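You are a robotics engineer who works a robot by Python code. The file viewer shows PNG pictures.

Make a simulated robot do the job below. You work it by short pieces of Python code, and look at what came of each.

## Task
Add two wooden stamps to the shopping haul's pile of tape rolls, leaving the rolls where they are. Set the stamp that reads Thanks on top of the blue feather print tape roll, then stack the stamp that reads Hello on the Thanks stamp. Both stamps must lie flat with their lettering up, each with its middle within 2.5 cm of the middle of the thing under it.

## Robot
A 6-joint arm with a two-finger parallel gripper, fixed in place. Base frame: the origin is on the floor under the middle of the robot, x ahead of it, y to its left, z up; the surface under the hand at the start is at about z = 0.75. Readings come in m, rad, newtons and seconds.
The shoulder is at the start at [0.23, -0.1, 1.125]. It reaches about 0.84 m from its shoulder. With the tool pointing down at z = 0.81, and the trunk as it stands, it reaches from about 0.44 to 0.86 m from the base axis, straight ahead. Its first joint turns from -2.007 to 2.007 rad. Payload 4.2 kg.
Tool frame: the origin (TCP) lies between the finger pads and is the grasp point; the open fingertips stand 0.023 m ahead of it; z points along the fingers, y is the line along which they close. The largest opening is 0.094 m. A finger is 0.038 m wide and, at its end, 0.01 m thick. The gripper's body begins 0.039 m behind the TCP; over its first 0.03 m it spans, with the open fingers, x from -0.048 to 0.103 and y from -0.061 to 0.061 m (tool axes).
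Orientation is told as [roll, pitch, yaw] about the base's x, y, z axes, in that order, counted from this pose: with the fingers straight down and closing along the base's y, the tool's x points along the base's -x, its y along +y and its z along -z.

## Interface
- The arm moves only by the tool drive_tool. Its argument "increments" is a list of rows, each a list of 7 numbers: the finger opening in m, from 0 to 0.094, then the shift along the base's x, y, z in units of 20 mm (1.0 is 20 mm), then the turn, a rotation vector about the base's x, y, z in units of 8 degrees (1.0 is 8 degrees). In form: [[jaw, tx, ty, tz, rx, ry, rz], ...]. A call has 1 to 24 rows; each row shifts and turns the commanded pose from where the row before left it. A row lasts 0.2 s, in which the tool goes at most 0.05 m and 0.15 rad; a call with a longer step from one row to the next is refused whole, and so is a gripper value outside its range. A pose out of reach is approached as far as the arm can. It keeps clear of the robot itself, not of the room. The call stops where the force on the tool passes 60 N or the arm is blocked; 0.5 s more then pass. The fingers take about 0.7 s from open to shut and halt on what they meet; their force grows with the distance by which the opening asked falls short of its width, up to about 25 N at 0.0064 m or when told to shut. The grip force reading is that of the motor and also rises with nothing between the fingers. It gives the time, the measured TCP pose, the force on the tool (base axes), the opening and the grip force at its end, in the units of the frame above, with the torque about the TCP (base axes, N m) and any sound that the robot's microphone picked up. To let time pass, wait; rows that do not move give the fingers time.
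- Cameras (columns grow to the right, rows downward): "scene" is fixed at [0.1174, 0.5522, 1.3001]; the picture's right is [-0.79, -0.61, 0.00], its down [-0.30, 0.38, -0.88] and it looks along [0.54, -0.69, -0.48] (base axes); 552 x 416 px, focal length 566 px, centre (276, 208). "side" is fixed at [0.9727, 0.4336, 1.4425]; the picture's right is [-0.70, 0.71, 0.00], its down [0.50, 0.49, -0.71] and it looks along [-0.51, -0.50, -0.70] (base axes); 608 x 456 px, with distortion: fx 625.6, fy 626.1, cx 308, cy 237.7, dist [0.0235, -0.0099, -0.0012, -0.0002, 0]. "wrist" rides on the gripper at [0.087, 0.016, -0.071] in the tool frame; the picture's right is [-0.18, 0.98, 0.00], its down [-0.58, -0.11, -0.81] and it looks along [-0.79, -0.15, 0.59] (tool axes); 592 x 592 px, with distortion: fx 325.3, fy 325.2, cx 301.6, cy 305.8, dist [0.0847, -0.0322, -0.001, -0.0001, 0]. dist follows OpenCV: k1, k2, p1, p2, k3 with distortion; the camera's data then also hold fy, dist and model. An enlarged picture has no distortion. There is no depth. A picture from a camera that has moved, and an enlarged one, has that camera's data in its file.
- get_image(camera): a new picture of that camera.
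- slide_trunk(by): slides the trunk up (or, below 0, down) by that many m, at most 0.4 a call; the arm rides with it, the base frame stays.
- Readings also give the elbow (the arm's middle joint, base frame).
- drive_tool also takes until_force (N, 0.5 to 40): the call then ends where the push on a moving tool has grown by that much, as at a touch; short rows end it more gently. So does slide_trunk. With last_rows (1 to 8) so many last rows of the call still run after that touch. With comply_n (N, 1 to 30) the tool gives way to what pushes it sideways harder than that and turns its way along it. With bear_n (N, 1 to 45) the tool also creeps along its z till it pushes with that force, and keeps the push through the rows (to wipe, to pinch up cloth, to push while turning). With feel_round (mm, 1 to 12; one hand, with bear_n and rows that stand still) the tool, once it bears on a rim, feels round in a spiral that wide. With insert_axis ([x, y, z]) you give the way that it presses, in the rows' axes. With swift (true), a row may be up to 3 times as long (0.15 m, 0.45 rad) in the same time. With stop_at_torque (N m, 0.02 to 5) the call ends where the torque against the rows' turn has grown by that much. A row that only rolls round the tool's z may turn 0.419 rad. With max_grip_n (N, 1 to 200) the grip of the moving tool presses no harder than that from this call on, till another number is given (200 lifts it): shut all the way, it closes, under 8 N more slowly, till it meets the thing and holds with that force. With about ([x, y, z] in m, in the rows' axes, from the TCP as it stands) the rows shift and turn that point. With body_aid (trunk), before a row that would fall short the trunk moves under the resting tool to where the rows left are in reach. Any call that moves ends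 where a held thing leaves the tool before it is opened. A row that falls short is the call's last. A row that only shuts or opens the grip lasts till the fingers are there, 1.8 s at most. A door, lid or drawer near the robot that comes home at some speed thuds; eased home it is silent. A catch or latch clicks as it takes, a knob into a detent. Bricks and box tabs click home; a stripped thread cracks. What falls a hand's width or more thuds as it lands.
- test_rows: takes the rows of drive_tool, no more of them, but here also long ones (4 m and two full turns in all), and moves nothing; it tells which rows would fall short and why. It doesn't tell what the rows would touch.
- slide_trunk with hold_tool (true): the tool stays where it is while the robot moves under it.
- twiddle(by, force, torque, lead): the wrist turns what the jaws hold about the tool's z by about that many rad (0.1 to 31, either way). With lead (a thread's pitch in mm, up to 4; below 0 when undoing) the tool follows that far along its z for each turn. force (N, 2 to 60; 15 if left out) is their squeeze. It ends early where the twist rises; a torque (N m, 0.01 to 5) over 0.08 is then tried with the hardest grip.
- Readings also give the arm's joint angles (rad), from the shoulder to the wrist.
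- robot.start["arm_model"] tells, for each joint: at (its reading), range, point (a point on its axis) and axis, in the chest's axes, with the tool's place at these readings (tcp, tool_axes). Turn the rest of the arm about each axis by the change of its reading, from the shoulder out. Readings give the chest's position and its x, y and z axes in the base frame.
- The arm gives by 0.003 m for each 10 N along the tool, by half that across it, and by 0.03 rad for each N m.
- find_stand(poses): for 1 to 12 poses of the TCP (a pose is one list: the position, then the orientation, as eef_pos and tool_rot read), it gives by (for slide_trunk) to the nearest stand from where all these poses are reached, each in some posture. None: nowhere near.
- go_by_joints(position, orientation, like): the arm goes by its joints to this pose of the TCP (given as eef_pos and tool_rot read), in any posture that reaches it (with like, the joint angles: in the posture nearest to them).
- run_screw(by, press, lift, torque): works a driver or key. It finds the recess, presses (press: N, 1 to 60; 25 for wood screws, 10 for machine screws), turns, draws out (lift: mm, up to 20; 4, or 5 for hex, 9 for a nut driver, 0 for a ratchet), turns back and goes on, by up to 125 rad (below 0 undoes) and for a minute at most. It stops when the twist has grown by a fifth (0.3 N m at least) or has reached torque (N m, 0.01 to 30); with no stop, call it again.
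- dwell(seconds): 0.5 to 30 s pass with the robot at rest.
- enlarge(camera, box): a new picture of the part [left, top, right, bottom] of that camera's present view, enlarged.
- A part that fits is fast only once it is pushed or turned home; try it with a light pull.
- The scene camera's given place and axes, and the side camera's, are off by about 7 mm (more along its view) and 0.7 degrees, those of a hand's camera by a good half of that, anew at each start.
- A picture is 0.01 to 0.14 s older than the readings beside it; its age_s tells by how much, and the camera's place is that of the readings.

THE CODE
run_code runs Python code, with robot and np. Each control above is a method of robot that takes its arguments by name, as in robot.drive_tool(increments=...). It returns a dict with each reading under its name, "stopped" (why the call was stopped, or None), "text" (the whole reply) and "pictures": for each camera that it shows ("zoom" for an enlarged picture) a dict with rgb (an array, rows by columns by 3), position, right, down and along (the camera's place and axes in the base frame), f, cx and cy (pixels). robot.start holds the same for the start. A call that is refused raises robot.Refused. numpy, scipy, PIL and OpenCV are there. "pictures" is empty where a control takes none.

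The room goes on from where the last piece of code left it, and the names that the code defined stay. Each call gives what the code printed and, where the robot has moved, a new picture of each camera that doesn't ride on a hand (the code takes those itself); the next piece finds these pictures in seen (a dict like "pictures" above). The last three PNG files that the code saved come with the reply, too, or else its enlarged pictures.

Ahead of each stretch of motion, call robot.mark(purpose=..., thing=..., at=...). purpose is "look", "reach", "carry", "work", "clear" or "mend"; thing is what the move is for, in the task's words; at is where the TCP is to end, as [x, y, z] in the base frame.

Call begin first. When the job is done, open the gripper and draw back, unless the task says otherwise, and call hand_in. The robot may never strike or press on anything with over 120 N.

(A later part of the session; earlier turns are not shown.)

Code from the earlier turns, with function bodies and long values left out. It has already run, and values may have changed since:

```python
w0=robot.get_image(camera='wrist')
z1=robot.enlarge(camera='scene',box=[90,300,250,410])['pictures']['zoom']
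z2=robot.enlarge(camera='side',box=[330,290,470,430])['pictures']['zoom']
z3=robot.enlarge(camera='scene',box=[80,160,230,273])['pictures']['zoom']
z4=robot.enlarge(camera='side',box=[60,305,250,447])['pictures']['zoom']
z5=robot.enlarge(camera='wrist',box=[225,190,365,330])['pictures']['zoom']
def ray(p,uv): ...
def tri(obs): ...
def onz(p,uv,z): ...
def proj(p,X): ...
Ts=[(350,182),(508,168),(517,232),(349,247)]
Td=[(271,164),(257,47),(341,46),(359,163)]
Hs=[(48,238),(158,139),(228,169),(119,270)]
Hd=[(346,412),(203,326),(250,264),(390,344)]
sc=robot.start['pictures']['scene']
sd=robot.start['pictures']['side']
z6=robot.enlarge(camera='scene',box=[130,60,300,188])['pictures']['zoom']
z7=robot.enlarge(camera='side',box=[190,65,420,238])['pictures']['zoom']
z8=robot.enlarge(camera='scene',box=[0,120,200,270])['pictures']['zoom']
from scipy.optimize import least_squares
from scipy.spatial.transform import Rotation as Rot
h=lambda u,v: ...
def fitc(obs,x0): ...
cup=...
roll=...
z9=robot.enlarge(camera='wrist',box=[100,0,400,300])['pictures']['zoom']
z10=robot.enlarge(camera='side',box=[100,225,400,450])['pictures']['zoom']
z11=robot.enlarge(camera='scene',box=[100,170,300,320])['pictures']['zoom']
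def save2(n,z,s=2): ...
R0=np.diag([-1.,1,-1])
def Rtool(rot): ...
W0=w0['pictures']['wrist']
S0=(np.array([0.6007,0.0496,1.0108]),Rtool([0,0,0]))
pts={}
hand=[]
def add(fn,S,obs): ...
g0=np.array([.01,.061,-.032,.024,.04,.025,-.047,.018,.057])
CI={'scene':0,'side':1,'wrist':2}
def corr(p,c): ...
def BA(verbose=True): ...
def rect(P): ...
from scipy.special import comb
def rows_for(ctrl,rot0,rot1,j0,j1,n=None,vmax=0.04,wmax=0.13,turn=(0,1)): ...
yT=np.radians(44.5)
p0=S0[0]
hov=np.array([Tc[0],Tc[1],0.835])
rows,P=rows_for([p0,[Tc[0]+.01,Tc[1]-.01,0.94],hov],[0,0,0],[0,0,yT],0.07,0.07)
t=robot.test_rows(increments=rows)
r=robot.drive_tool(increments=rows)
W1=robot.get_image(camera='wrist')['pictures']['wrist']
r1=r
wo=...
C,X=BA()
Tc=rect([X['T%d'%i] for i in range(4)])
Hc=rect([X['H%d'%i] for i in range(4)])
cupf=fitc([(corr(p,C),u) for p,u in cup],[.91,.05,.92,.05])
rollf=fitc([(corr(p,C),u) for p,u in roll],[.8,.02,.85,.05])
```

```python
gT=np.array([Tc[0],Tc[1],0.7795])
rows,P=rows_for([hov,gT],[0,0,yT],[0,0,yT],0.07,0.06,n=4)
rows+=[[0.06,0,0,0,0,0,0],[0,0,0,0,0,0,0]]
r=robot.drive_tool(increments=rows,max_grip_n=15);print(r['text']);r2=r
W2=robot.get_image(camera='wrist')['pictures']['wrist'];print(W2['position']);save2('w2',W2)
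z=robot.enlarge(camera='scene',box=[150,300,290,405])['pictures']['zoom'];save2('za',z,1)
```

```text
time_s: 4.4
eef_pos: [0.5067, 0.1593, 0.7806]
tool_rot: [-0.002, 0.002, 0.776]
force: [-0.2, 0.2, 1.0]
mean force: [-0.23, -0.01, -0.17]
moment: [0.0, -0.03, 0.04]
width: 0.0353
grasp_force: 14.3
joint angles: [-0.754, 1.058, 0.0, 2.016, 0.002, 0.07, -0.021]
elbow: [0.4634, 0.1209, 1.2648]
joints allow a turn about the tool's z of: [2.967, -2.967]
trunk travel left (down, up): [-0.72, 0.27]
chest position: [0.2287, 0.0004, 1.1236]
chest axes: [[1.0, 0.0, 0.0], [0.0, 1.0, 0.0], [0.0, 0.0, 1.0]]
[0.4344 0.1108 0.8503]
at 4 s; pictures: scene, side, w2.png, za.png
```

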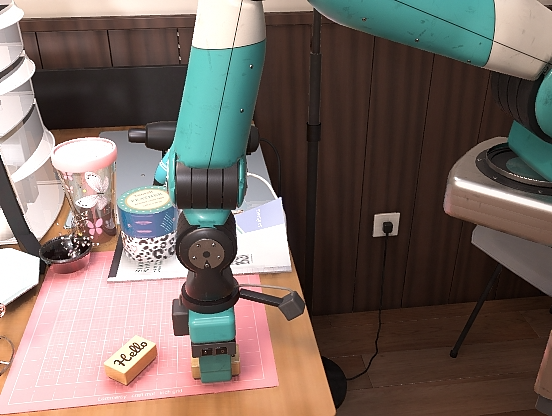

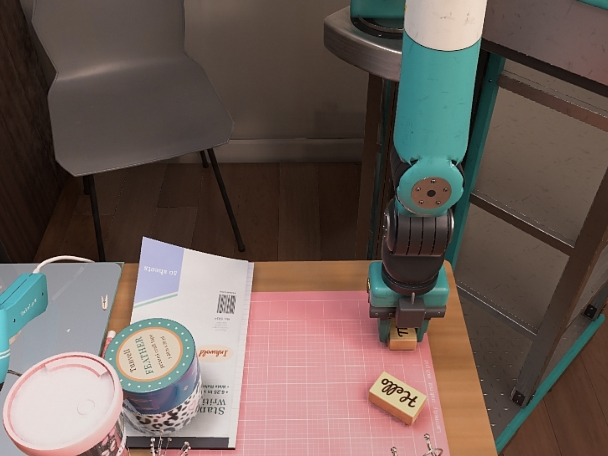

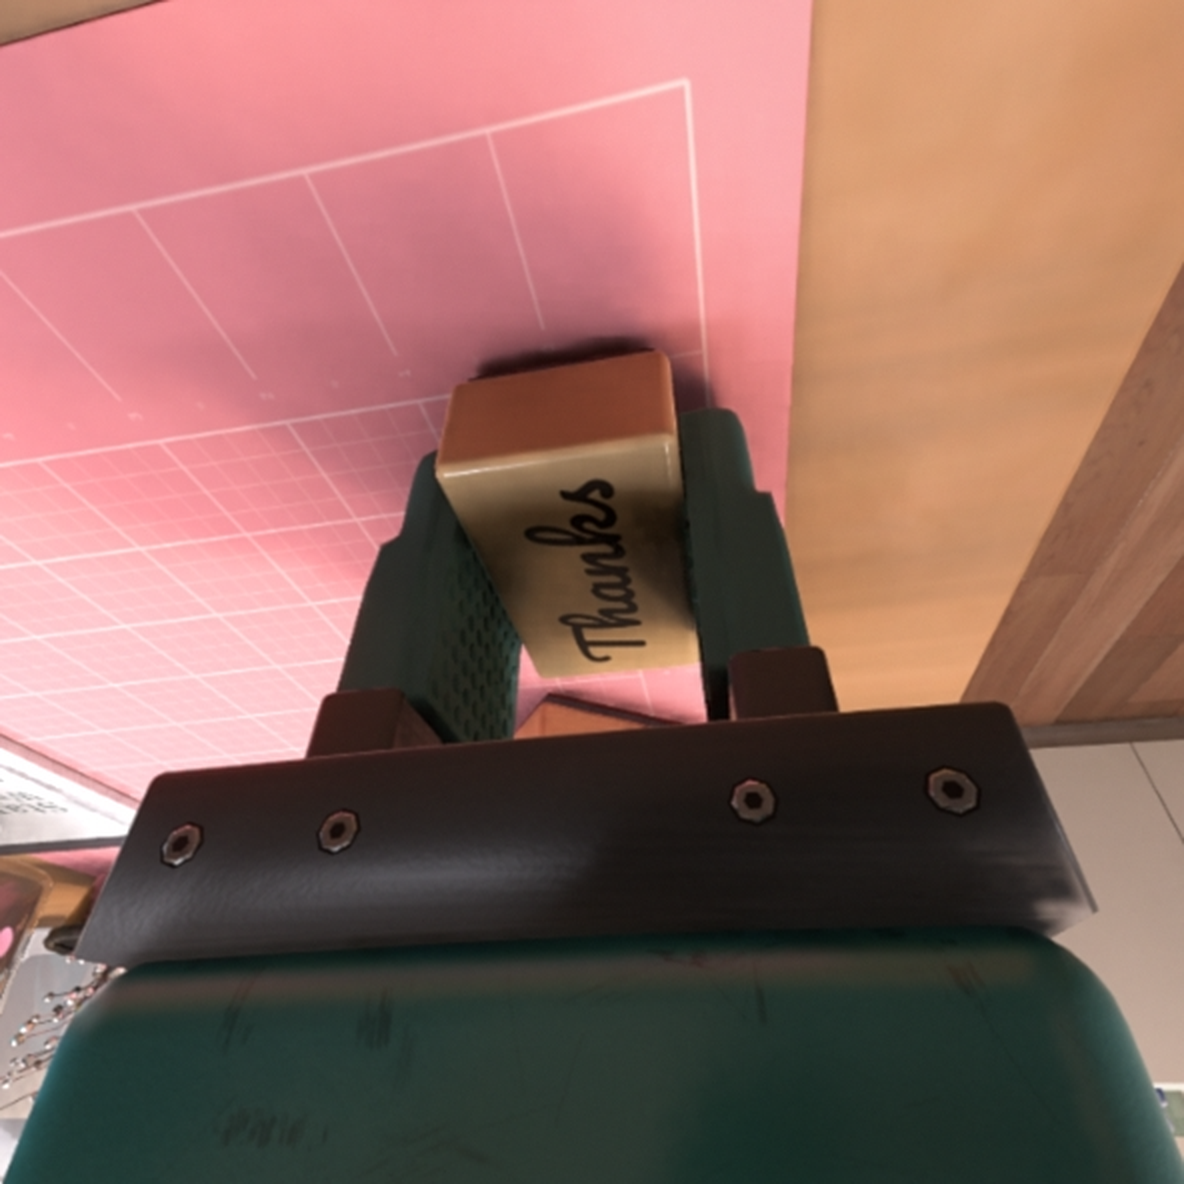

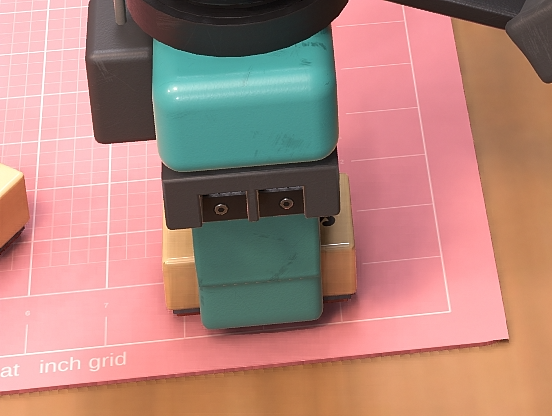

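```python
Rc=np.array([0.7934,0.0104,0.850])
hovR=np.array([Rc[0],Rc[1],0.892])
rows,P=rows_for([gT,gT+[0,0,0.17],[Rc[0]-.005,Rc[1]+.003,1.0],hovR],[0,0,yT],[0,0,yT],0,0)
print(P)
t=robot.test_rows(increments=rows);print(len(rows),t['text'])
assert 'every row is in reach' in t['text']
robot.mark(purpose='carry',thing='Thanks stamp',at=[float(Rc[0]),float(Rc[1]),0.8785])
r=robot.drive_tool(increments=rows);print(r['text']);r3=r
W3=robot.get_image(camera='wrist')['pictures']['wrist'];print(W3['position']);save2('w3',W3)
za=robot.enlarge(camera='scene',box=[50,110,240,253])['pictures']['zoom'];save2('za',za,2)
zb=robot.enlarge(camera='side',box=[20,250,260,430])['pictures']['zoom'];save2('zb',zb,2)
```

```text
[[0.5081 0.1602 0.7795]
 [0.5084 0.1601 0.7889]
 [0.5111 0.1587 0.8093]
 [0.5208 0.1536 0.8389]
 [0.5403 0.1433 0.8708]
 [0.5659 0.1299 0.8968]
 [0.5952 0.1146 0.9172]
 [0.6269 0.098  0.9325]
 [0.66   0.0806 0.9429]
 [0.6941 0.0627 0.9483]
 [0.7285 0.0446 0.9476]
 [0.7618 0.0271 0.9381]
 [0.7842 0.0153 0.9196]
 [0.7922 0.0111 0.9013]
 [0.7934 0.0104 0.892 ]]
14 every row is in reach
time_s: 7.6
eef_pos: [0.7946, 0.0099, 0.8932]
tool_rot: [-0.002, 0.002, 0.776]
force: [-0.3, -0.6, -0.6]
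moment: [-0.02, 0.01, -0.03]
width: 0.0356
grasp_force: 14.4
joint angles: [-0.192, 1.075, 0.0, 1.26, 0.003, 0.806, -0.585]
elbow: [0.5497, -0.0388, 1.2596]
joints allow a turn about the tool's z of: [3.491, -2.269]
trunk travel left (down, up): [-0.72, 0.27]
chest position: [0.2288, 0.0004, 1.1236]
chest axes: [[1.0, 0.0, -0.0001], [0.0, 1.0, 0.0], [0.0001, 0.0, 1.0]]
[ 0.7194 -0.0398  0.9637]
at 8 s; pictures: scene, side, w3.png, za.png, zb.png
```

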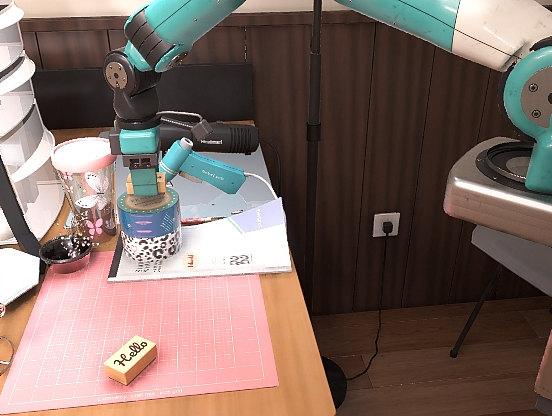

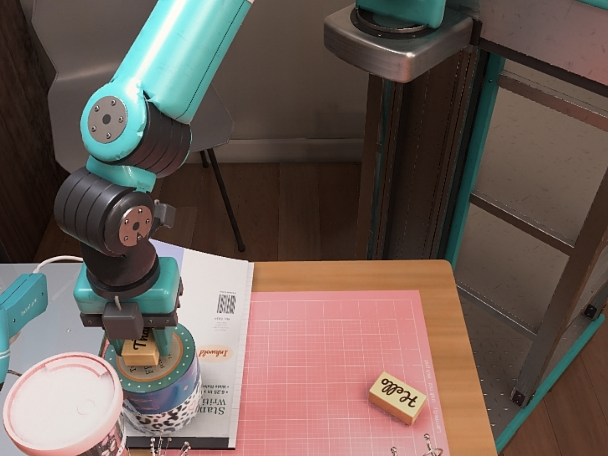

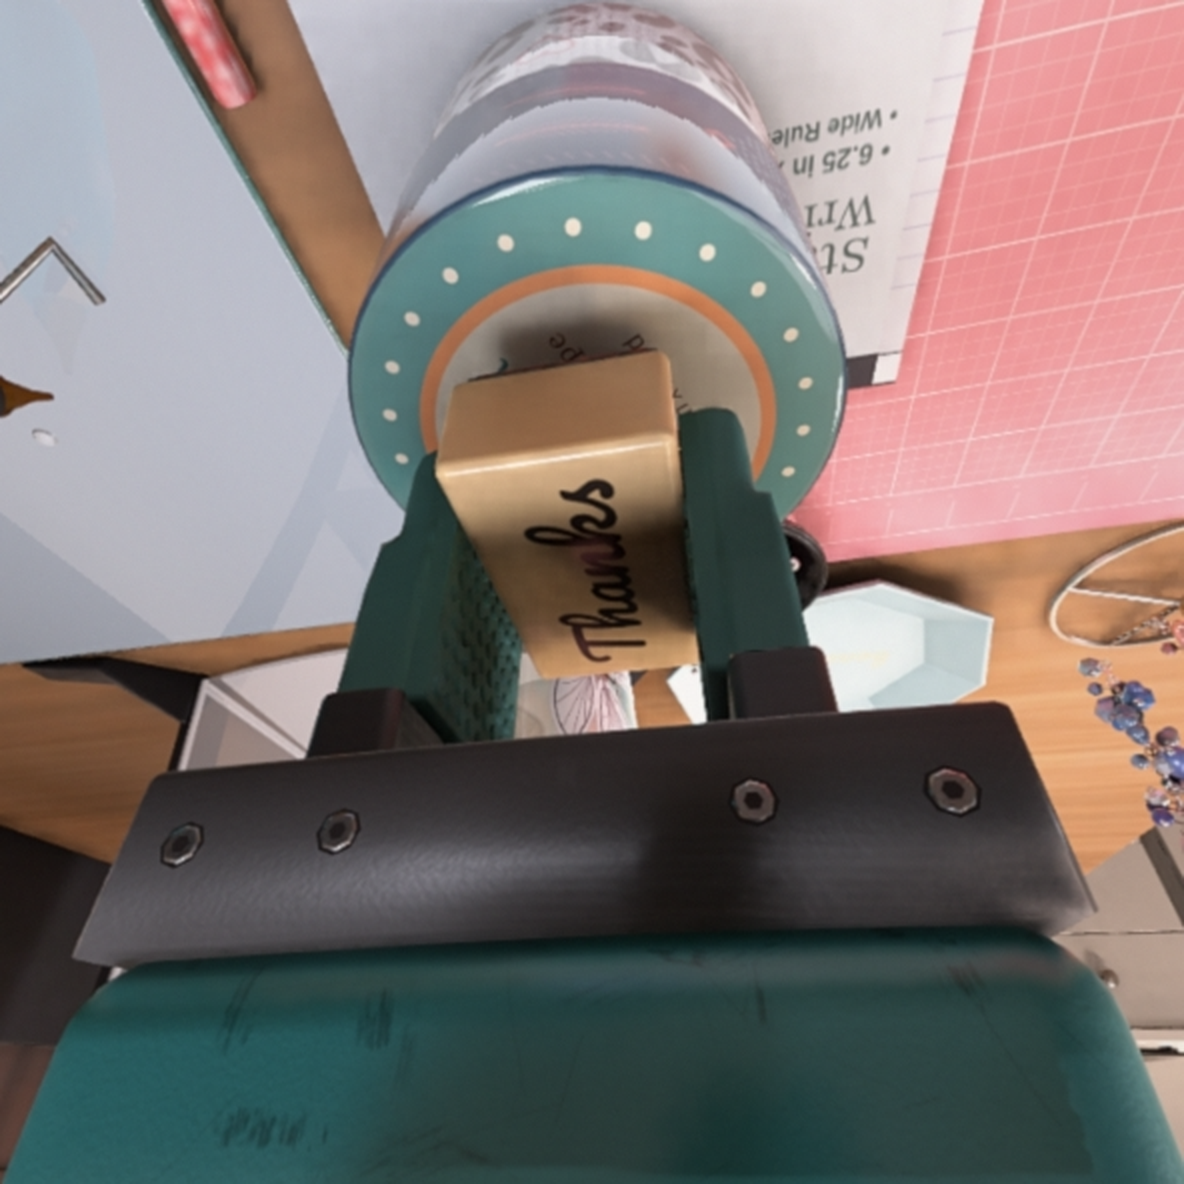

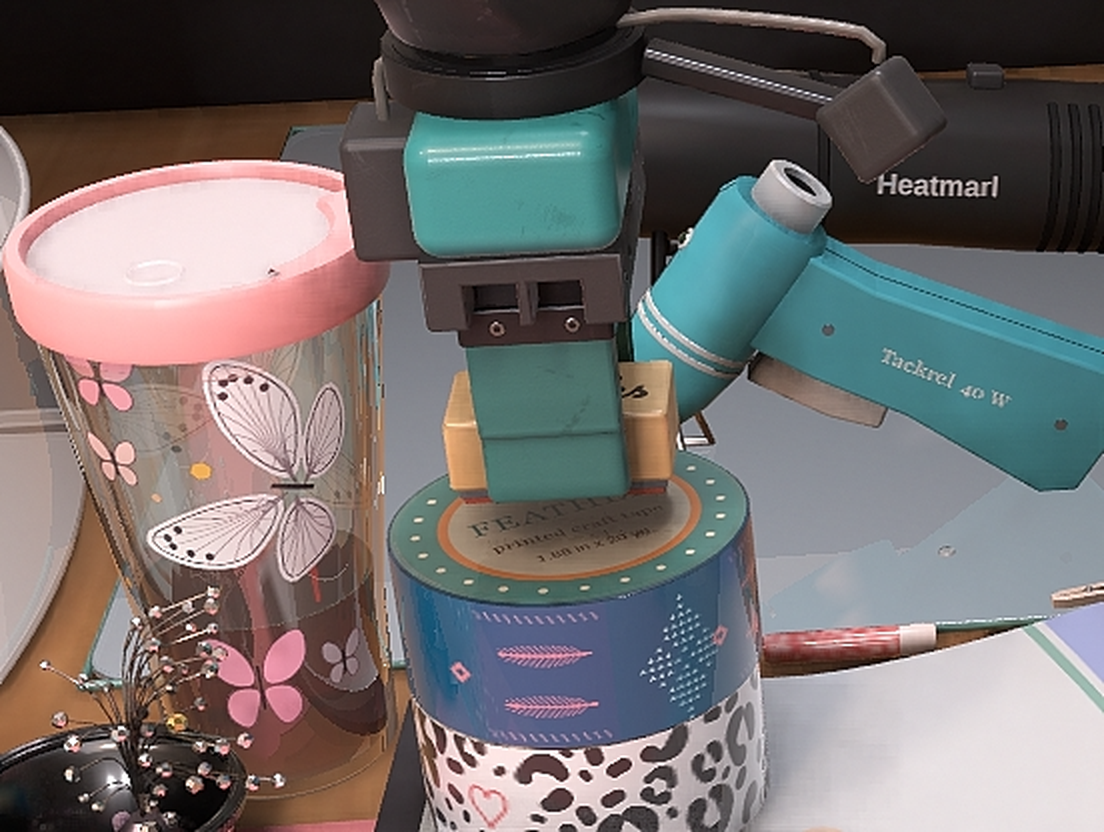

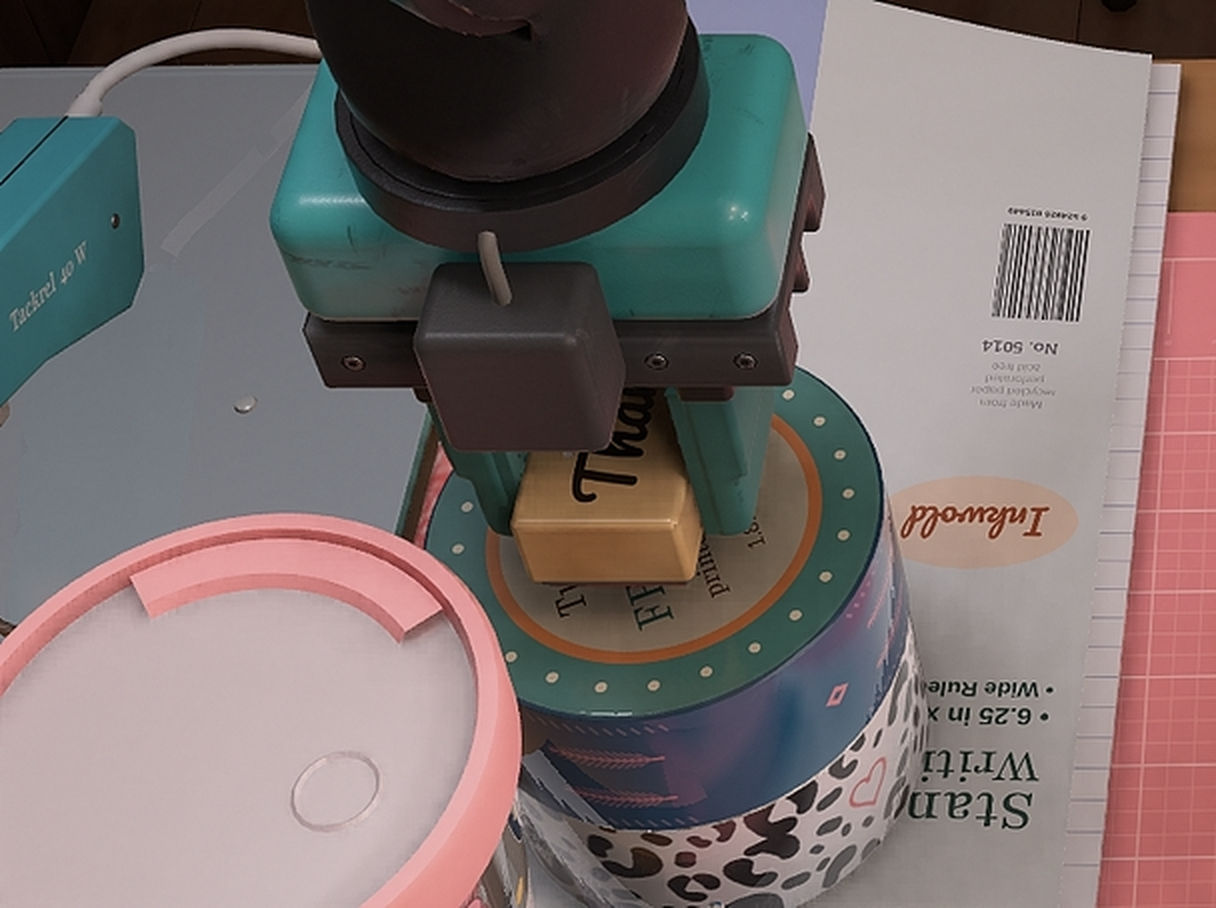

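```python
W3['cam']='wrist';W3['Rt']=Rtool(r3['tool_rot'])
dots=[(402,458),(390,415),(392,367),(412,319),(450,275),(505,243),(573,227),(643,230),(708,252),(759,289),(791,335),(805,383),(803,430),(788,471)]
Q=np.array([onz(corr(W3,C),h(*u),0.850)[:2] for u in dots])
s=least_squares(lambda x:np.linalg.norm(Q-x[:2],axis=1)-x[2],[.79,.01,.04]);print(s.x,np.abs(s.fun).max())
assert np.linalg.norm(s.x[:2]-Rc[:2])<0.004
rows=[[0,0,0,-0.2,0,0,0]]*2+[[0,0,0,-0.1,0,0,0]]+[[0,0,0,-0.06,0,0,0]]*8
r=robot.drive_tool(increments=rows,until_force=2.5);print(r['text']);r4=r
za=robot.enlarge(camera='scene',box=[90,140,210,230])['pictures']['zoom'];save2('za',za,2)
```

```text
[0.7944 0.0114 0.0438] 8.602853938353278e-05
time_s: 9.6
eef_pos: [0.7956, 0.0094, 0.8812]
tool_rot: [-0.002, 0.002, 0.776]
force: [-0.5, -0.4, 0.6]
moment: [0.01, 0.01, 0.05]
width: 0.0356
grasp_force: 14.2
joint angles: [-0.192, 1.103, 0.0, 1.25, 0.002, 0.791, -0.585]
elbow: [0.5512, -0.0376, 1.2508]
joints allow a turn about the tool's z of: [3.491, -2.269]
trunk travel left (down, up): [-0.72, 0.27]
chest position: [0.2288, 0.0004, 1.1236]
chest axes: [[1.0, 0.0, 0.0], [0.0, 1.0, 0.0], [0.0, 0.0, 1.0]]
stopped in row 7: the force on the tool changed by as much as was asked; the commanded pose now lies on the row's line, as far along as the tool got
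at 10 s; pictures: scene, side, za.png
```

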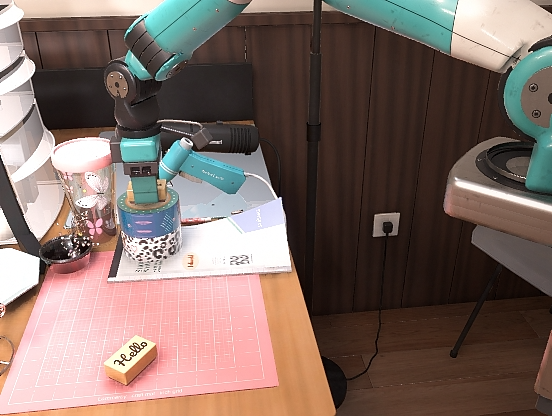

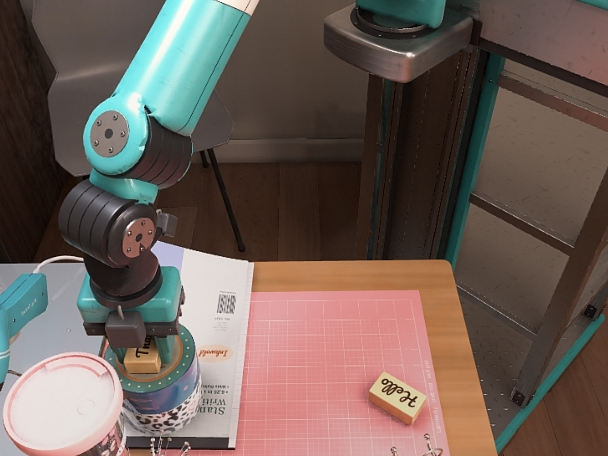

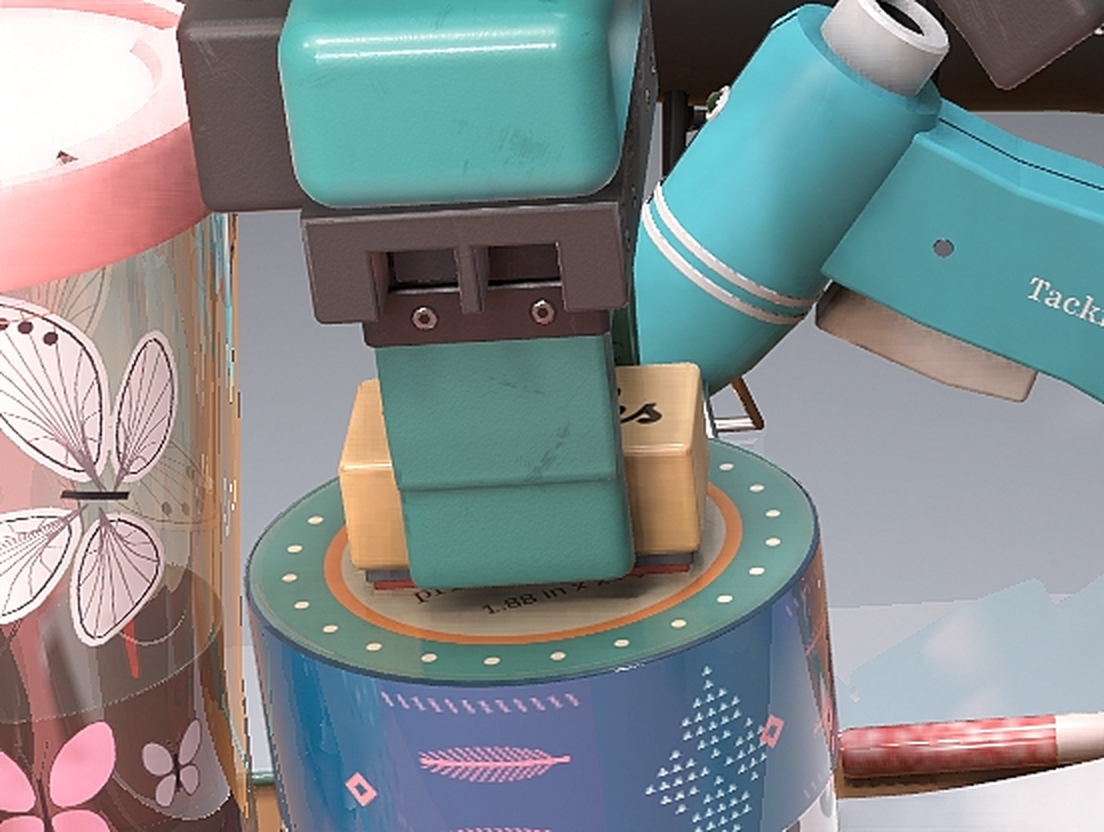

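```python
W4=robot.get_image(camera='wrist')['pictures']['wrist'];print(W4['position'],W4['position']-W3['position'],W4['position']-W2['position'])
zb=robot.enlarge(camera='side',box=[90,320,210,410])['pictures']['zoom'];save2('zb',zb,2)
zc=robot.enlarge(camera='wrist',box=[150,80,450,380])['pictures']['zoom'];save2('zc',zc,2)
```

```text
[ 0.7199 -0.0391  0.9494] [ 0.0005  0.0007 -0.0143] [ 0.2855 -0.1499  0.0991]
at 10 s; pictures: zb.png, zc.png
```

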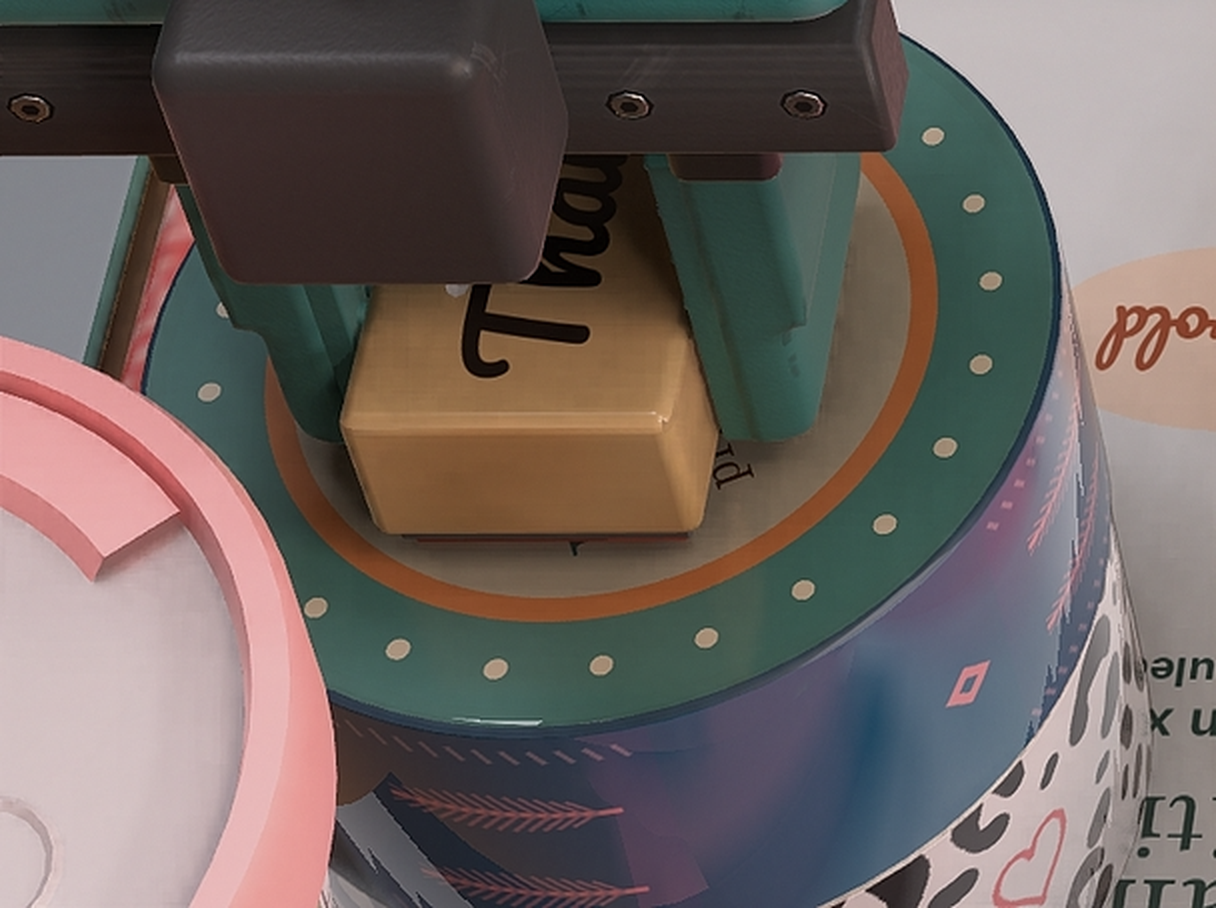

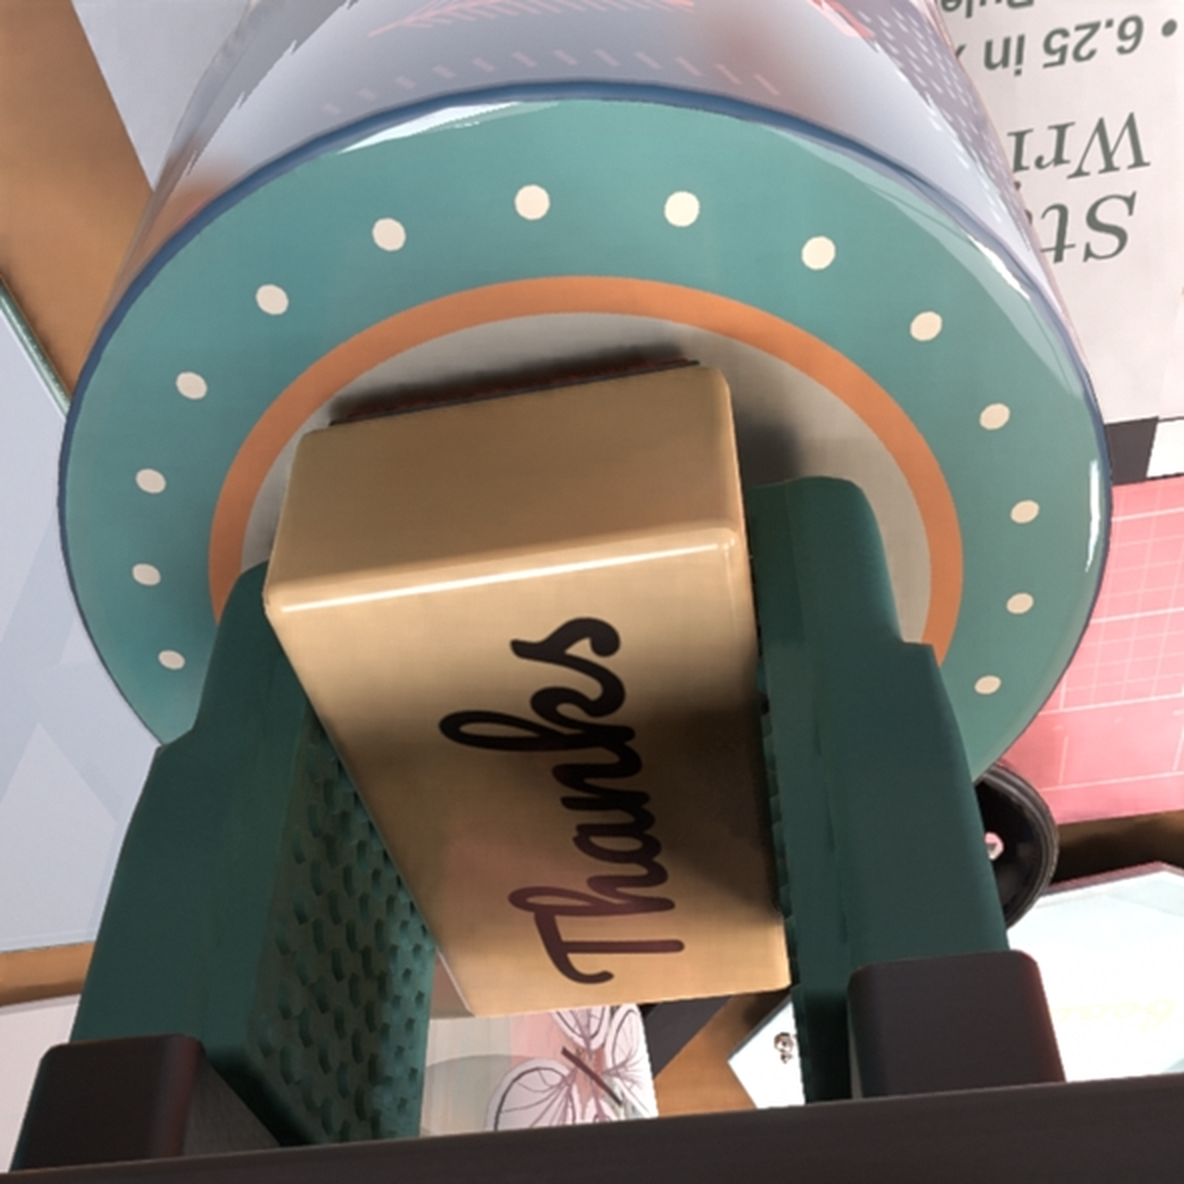

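```python
pT=np.array([Rc[0],Rc[1],0.8786]);up=pT+[0,0,0.04]
robot.mark(purpose='clear',thing='Thanks stamp',at=[float(v) for v in up])
rows,_=rows_for([pT,up],[0,0,yT],[0,0,yT],0.06,0.06,n=3)
r=robot.drive_tool(increments=[[0.06,0,0,0,0,0,0]]+rows);print(r['text'])
assert r['stopped'] is None and r['width']>0.055
yH=np.radians(98.6)
hovH=np.array([Hc[0],Hc[1],0.825])
rows,P=rows_for([up,up+[-0.04,0.04,0.04],[Hc[0]+.005,Hc[1]-.005,0.93],hovH],[0,0,yT],[0,0,yH],0.06,0.06)
print(P)
t=robot.test_rows(increments=rows);print(len(rows),t['text'])
assert 'every row is in reach' in t['text']
robot.mark(purpose='reach',thing='Hello stamp',at=[float(Hc[0]),float(Hc[1]),0.7795])
r=robot.drive_tool(increments=rows);print(r['text']);r5=r
W5=robot.get_image(camera='wrist')['pictures']['wrist'];print(W5['position']);save2('w5',W5)
za=robot.enlarge(camera='scene',box=[90,150,210,240])['pictures']['zoom'];save2('za',za,2)
zb=robot.enlarge(camera='side',box=[85,305,215,403])['pictures']['zoom'];save2('zb',zb,2)
```

```text
time_s: 11.0
eef_pos: [0.795, 0.0105, 0.9224]
tool_rot: [-0.002, 0.0, 0.776]
force: [-1.4, -0.4, 0.0]
moment: [0.01, -0.01, -0.01]
width: 0.0597
grasp_force: 0.0
joint angles: [-0.194, 1.023, 0.0, 1.265, 0.002, 0.852, -0.583]
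elbow: [0.5432, -0.04, 1.2762]
joints allow a turn about the tool's z of: [3.491, -2.269]
trunk travel left (down, up): [-0.72, 0.27]
chest position: [0.2288, 0.0004, 1.1236]
chest axes: [[1.0, 0.0, 0.0], [0.0, 1.0, 0.0], [0.0, 0.0, 1.0]]
[[0.7934 0.0104 0.9186]
 [0.7868 0.0171 0.9239]
 [0.7705 0.0343 0.9314]
 [0.7445 0.0623 0.9357]
 [0.7185 0.0906 0.9347]
 [0.6929 0.1188 0.9296]
 [0.6678 0.1465 0.9204]
 [0.6437 0.1732 0.9066]
 [0.6217 0.1976 0.8868]
 [0.6043 0.2169 0.8586]
 [0.598  0.2237 0.8357]
 [0.5969 0.2249 0.825 ]]
11 every row is in reach
time_s: 13.7
eef_pos: [0.5987, 0.2244, 0.8282]
tool_rot: [0.002, 0.002, 1.72]
force: [-0.5, 0.2, -0.5]
moment: [-0.01, 0.0, 0.01]
width: 0.0597
grasp_force: 0.1
joint angles: [-0.723, 1.049, 0.0, 1.635, 0.002, 0.461, -0.998]
elbow: [0.468, 0.1141, 1.2658]
joints allow a turn about the tool's z of: [4.014, -1.92]
trunk travel left (down, up): [-0.72, 0.27]
chest position: [0.2288, 0.0004, 1.1236]
chest axes: [[1.0, 0.0, -0.0001], [0.0, 1.0, 0.0], [0.0001, 0.0, 1.0]]
[0.5948 0.1372 0.8973]
at 14 s; pictures: scene, side, w5.png, za.png, zb.png
```

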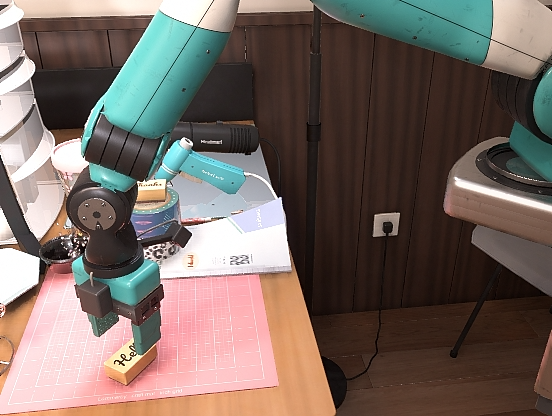

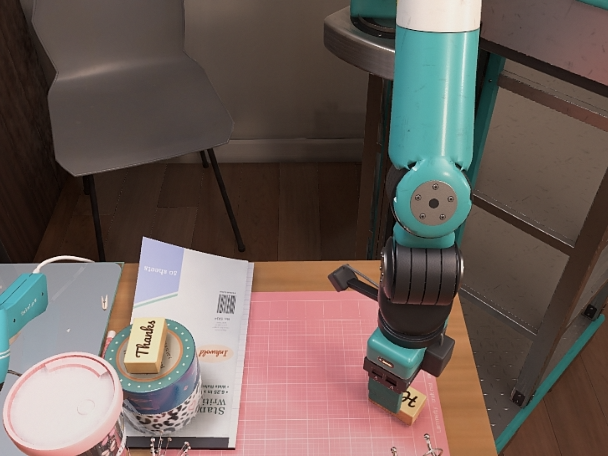

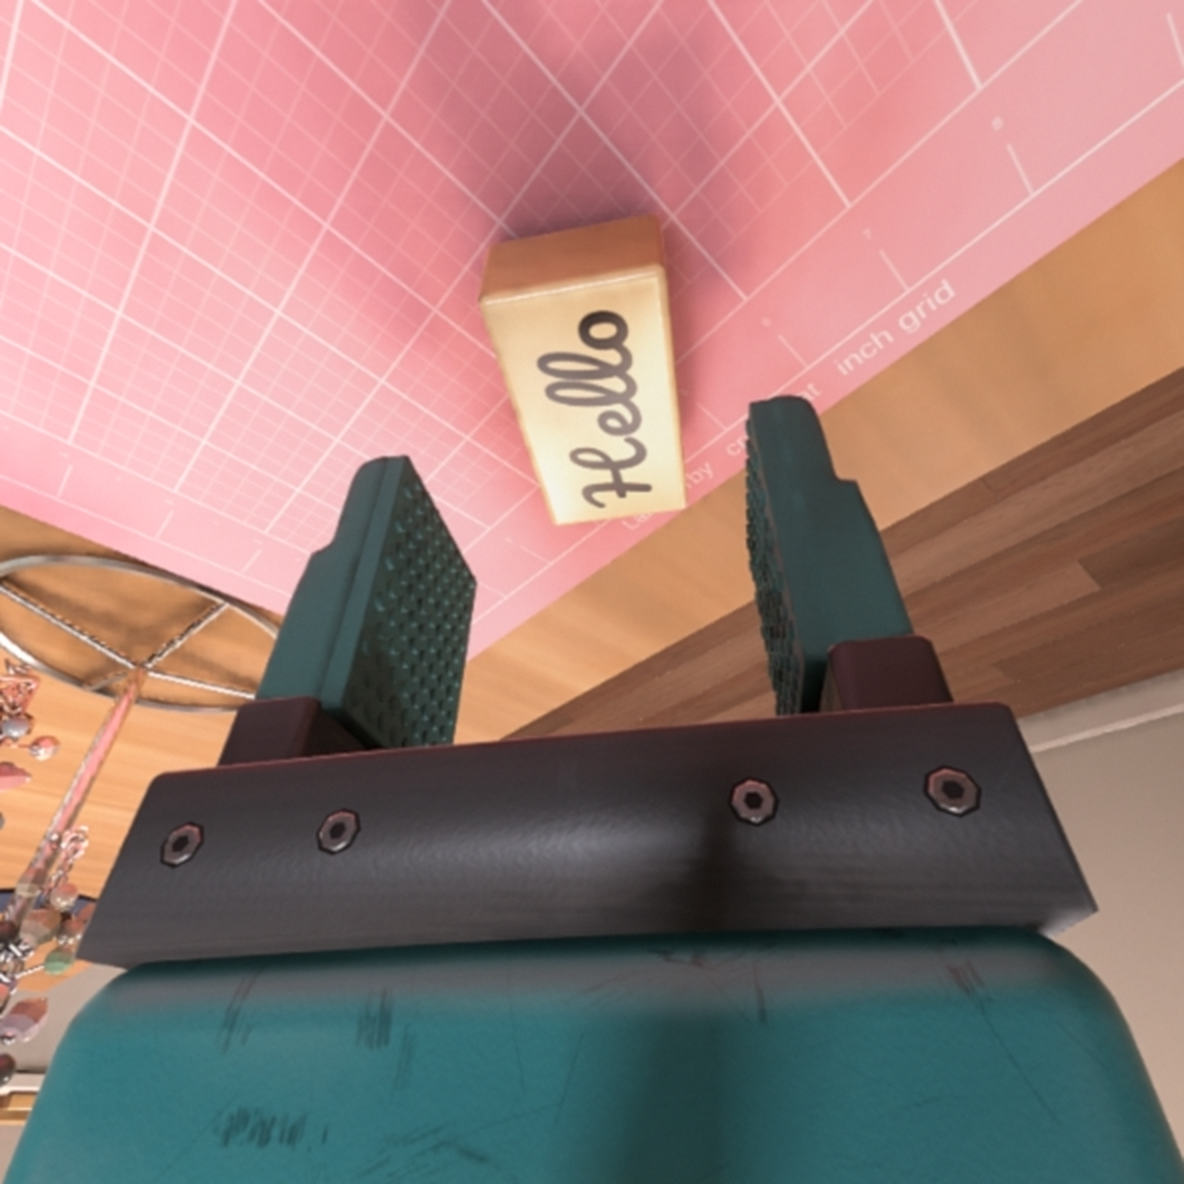

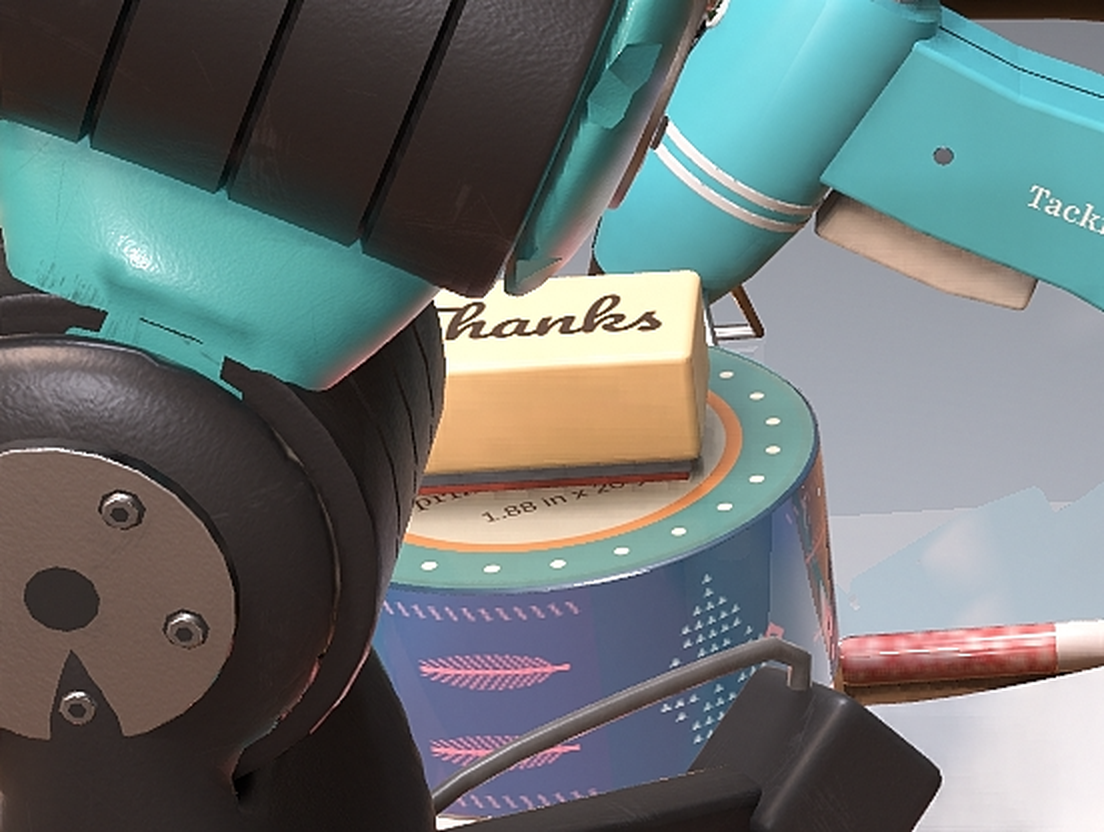

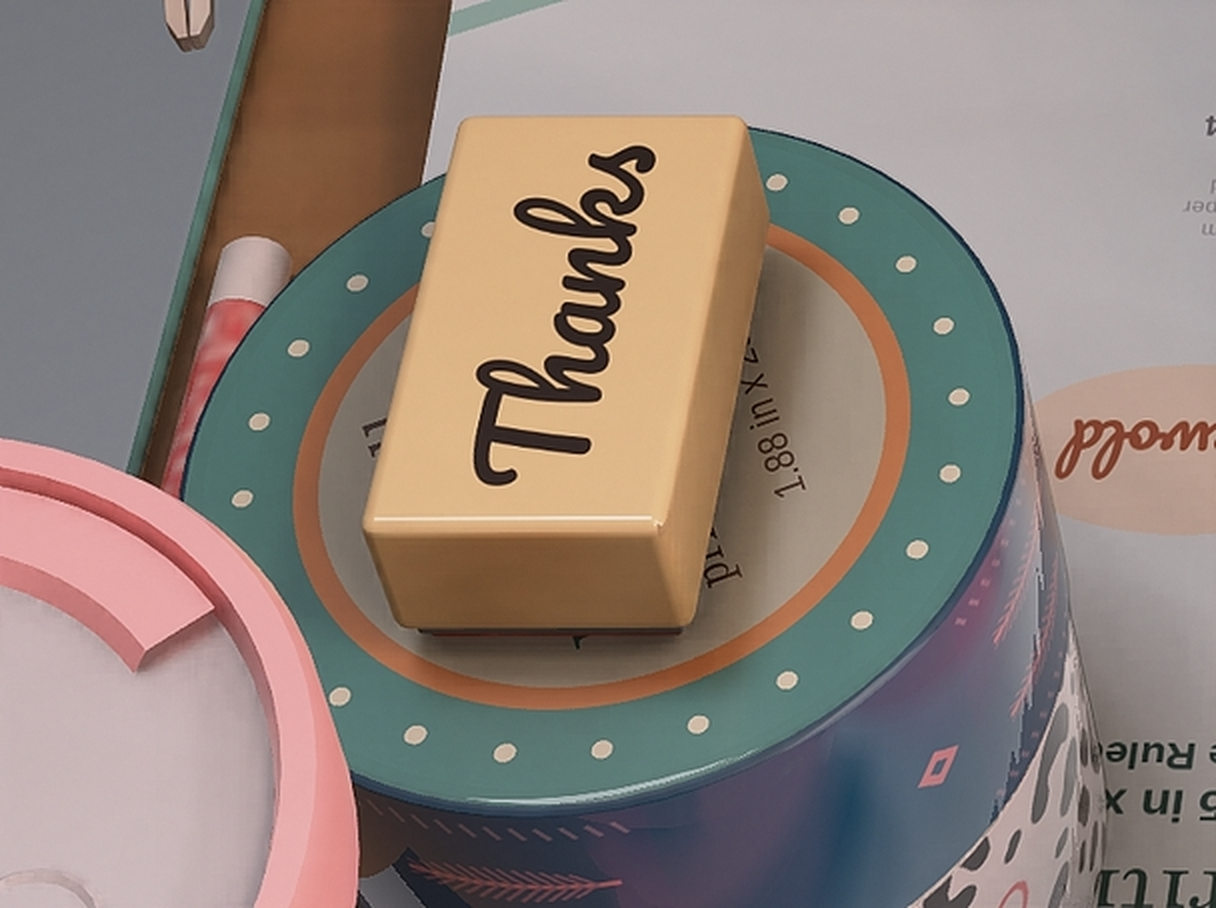

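```python
W5['cam']='wrist';W5['Rt']=Rtool(r5['tool_rot']);zb['cam']='side';za['cam']='scene'
Hw=rect([onz(corr(W5,C),h(*u),0.7765) for u in [(553,525),(479,303),(665,263),(686,509)]])
print('stand',onz(corr(W5,C),h(143,668),0.755),onz(corr(W5,C),h(225,603),0.755))
print(tri([(corr(za,C),h(698,271)),(corr(zb,C),h(461,117))]),tri([(corr(za,C),h(692,359)),(corr(zb,C),h(744,116))]))
Tn=rect([onz(corr(zb,C),h(*u),0.8755) for u in [(364,523),(461,117),(744,116),(661,523)]])
cur=W5['position']-W5['Rt']@np.array([.087,.016,-.071]);print(cur, W1['position']-W1['Rt']@np.array([.087,.016,-.071]),hov)
```

```text
c [0.5966 0.2264 0.7765] L 0.0607 -82.3 W 0.0352 8.5
stand [0.7834 0.3562 0.755 ] [0.7315 0.3157 0.755 ]
(array([ 0.784 , -0.0247,  0.876 ]), [0.0, 0.0]) (array([ 0.7593, -0.    ,  0.8753]), [0.0001, 0.0001])
c [0.7931 0.0085 0.8755] L 0.0599 -135.8 W 0.0350 -45.9
[0.5976 0.2255 0.8261] [0.5079 0.1591 0.8356] [0.5084 0.1593 0.835 ]
at 14 s; pictures: none, as the robot has not moved
```

```python
gH=np.array([0.5968,0.2256,0.7797])
rows,P=rows_for([cur,gH],[0,0,yH],[0,0,yH],0.06,0.06,n=4)
rows+=[[0.06,0,0,0,0,0,0],[0,0,0,0,0,0,0]]
r=robot.drive_tool(increments=rows,max_grip_n=15);print(r['text']);r6=r
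W6=robot.get_image(camera='wrist')['pictures']['wrist'];print(W6['position']);save2('w6',W6)
```

```text
time_s: 15.9
eef_pos: [0.5971, 0.2239, 0.7827]
tool_rot: [0.002, 0.002, 1.719]
force: [0.2, 0.9, 0.4]
mean force: [-0.03, 0.08, 0.19]
moment: [0.0, 0.0, -0.02]
width: 0.0357
grasp_force: 13.9
joint angles: [-0.724, 1.164, 0.0, 1.578, 0.002, 0.403, -0.995]
elbow: [0.4811, 0.1238, 1.232]
joints allow a turn about the tool's z of: [4.014, -1.92]
trunk travel left (down, up): [-0.72, 0.27]
chest position: [0.2288, 0.0004, 1.1236]
chest axes: [[1.0, 0.0, 0.0], [0.0, 1.0, 0.0], [0.0, 0.0, 1.0]]
[0.5928 0.1362 0.8511]
at 16 s; pictures: scene, side, w6.png
```

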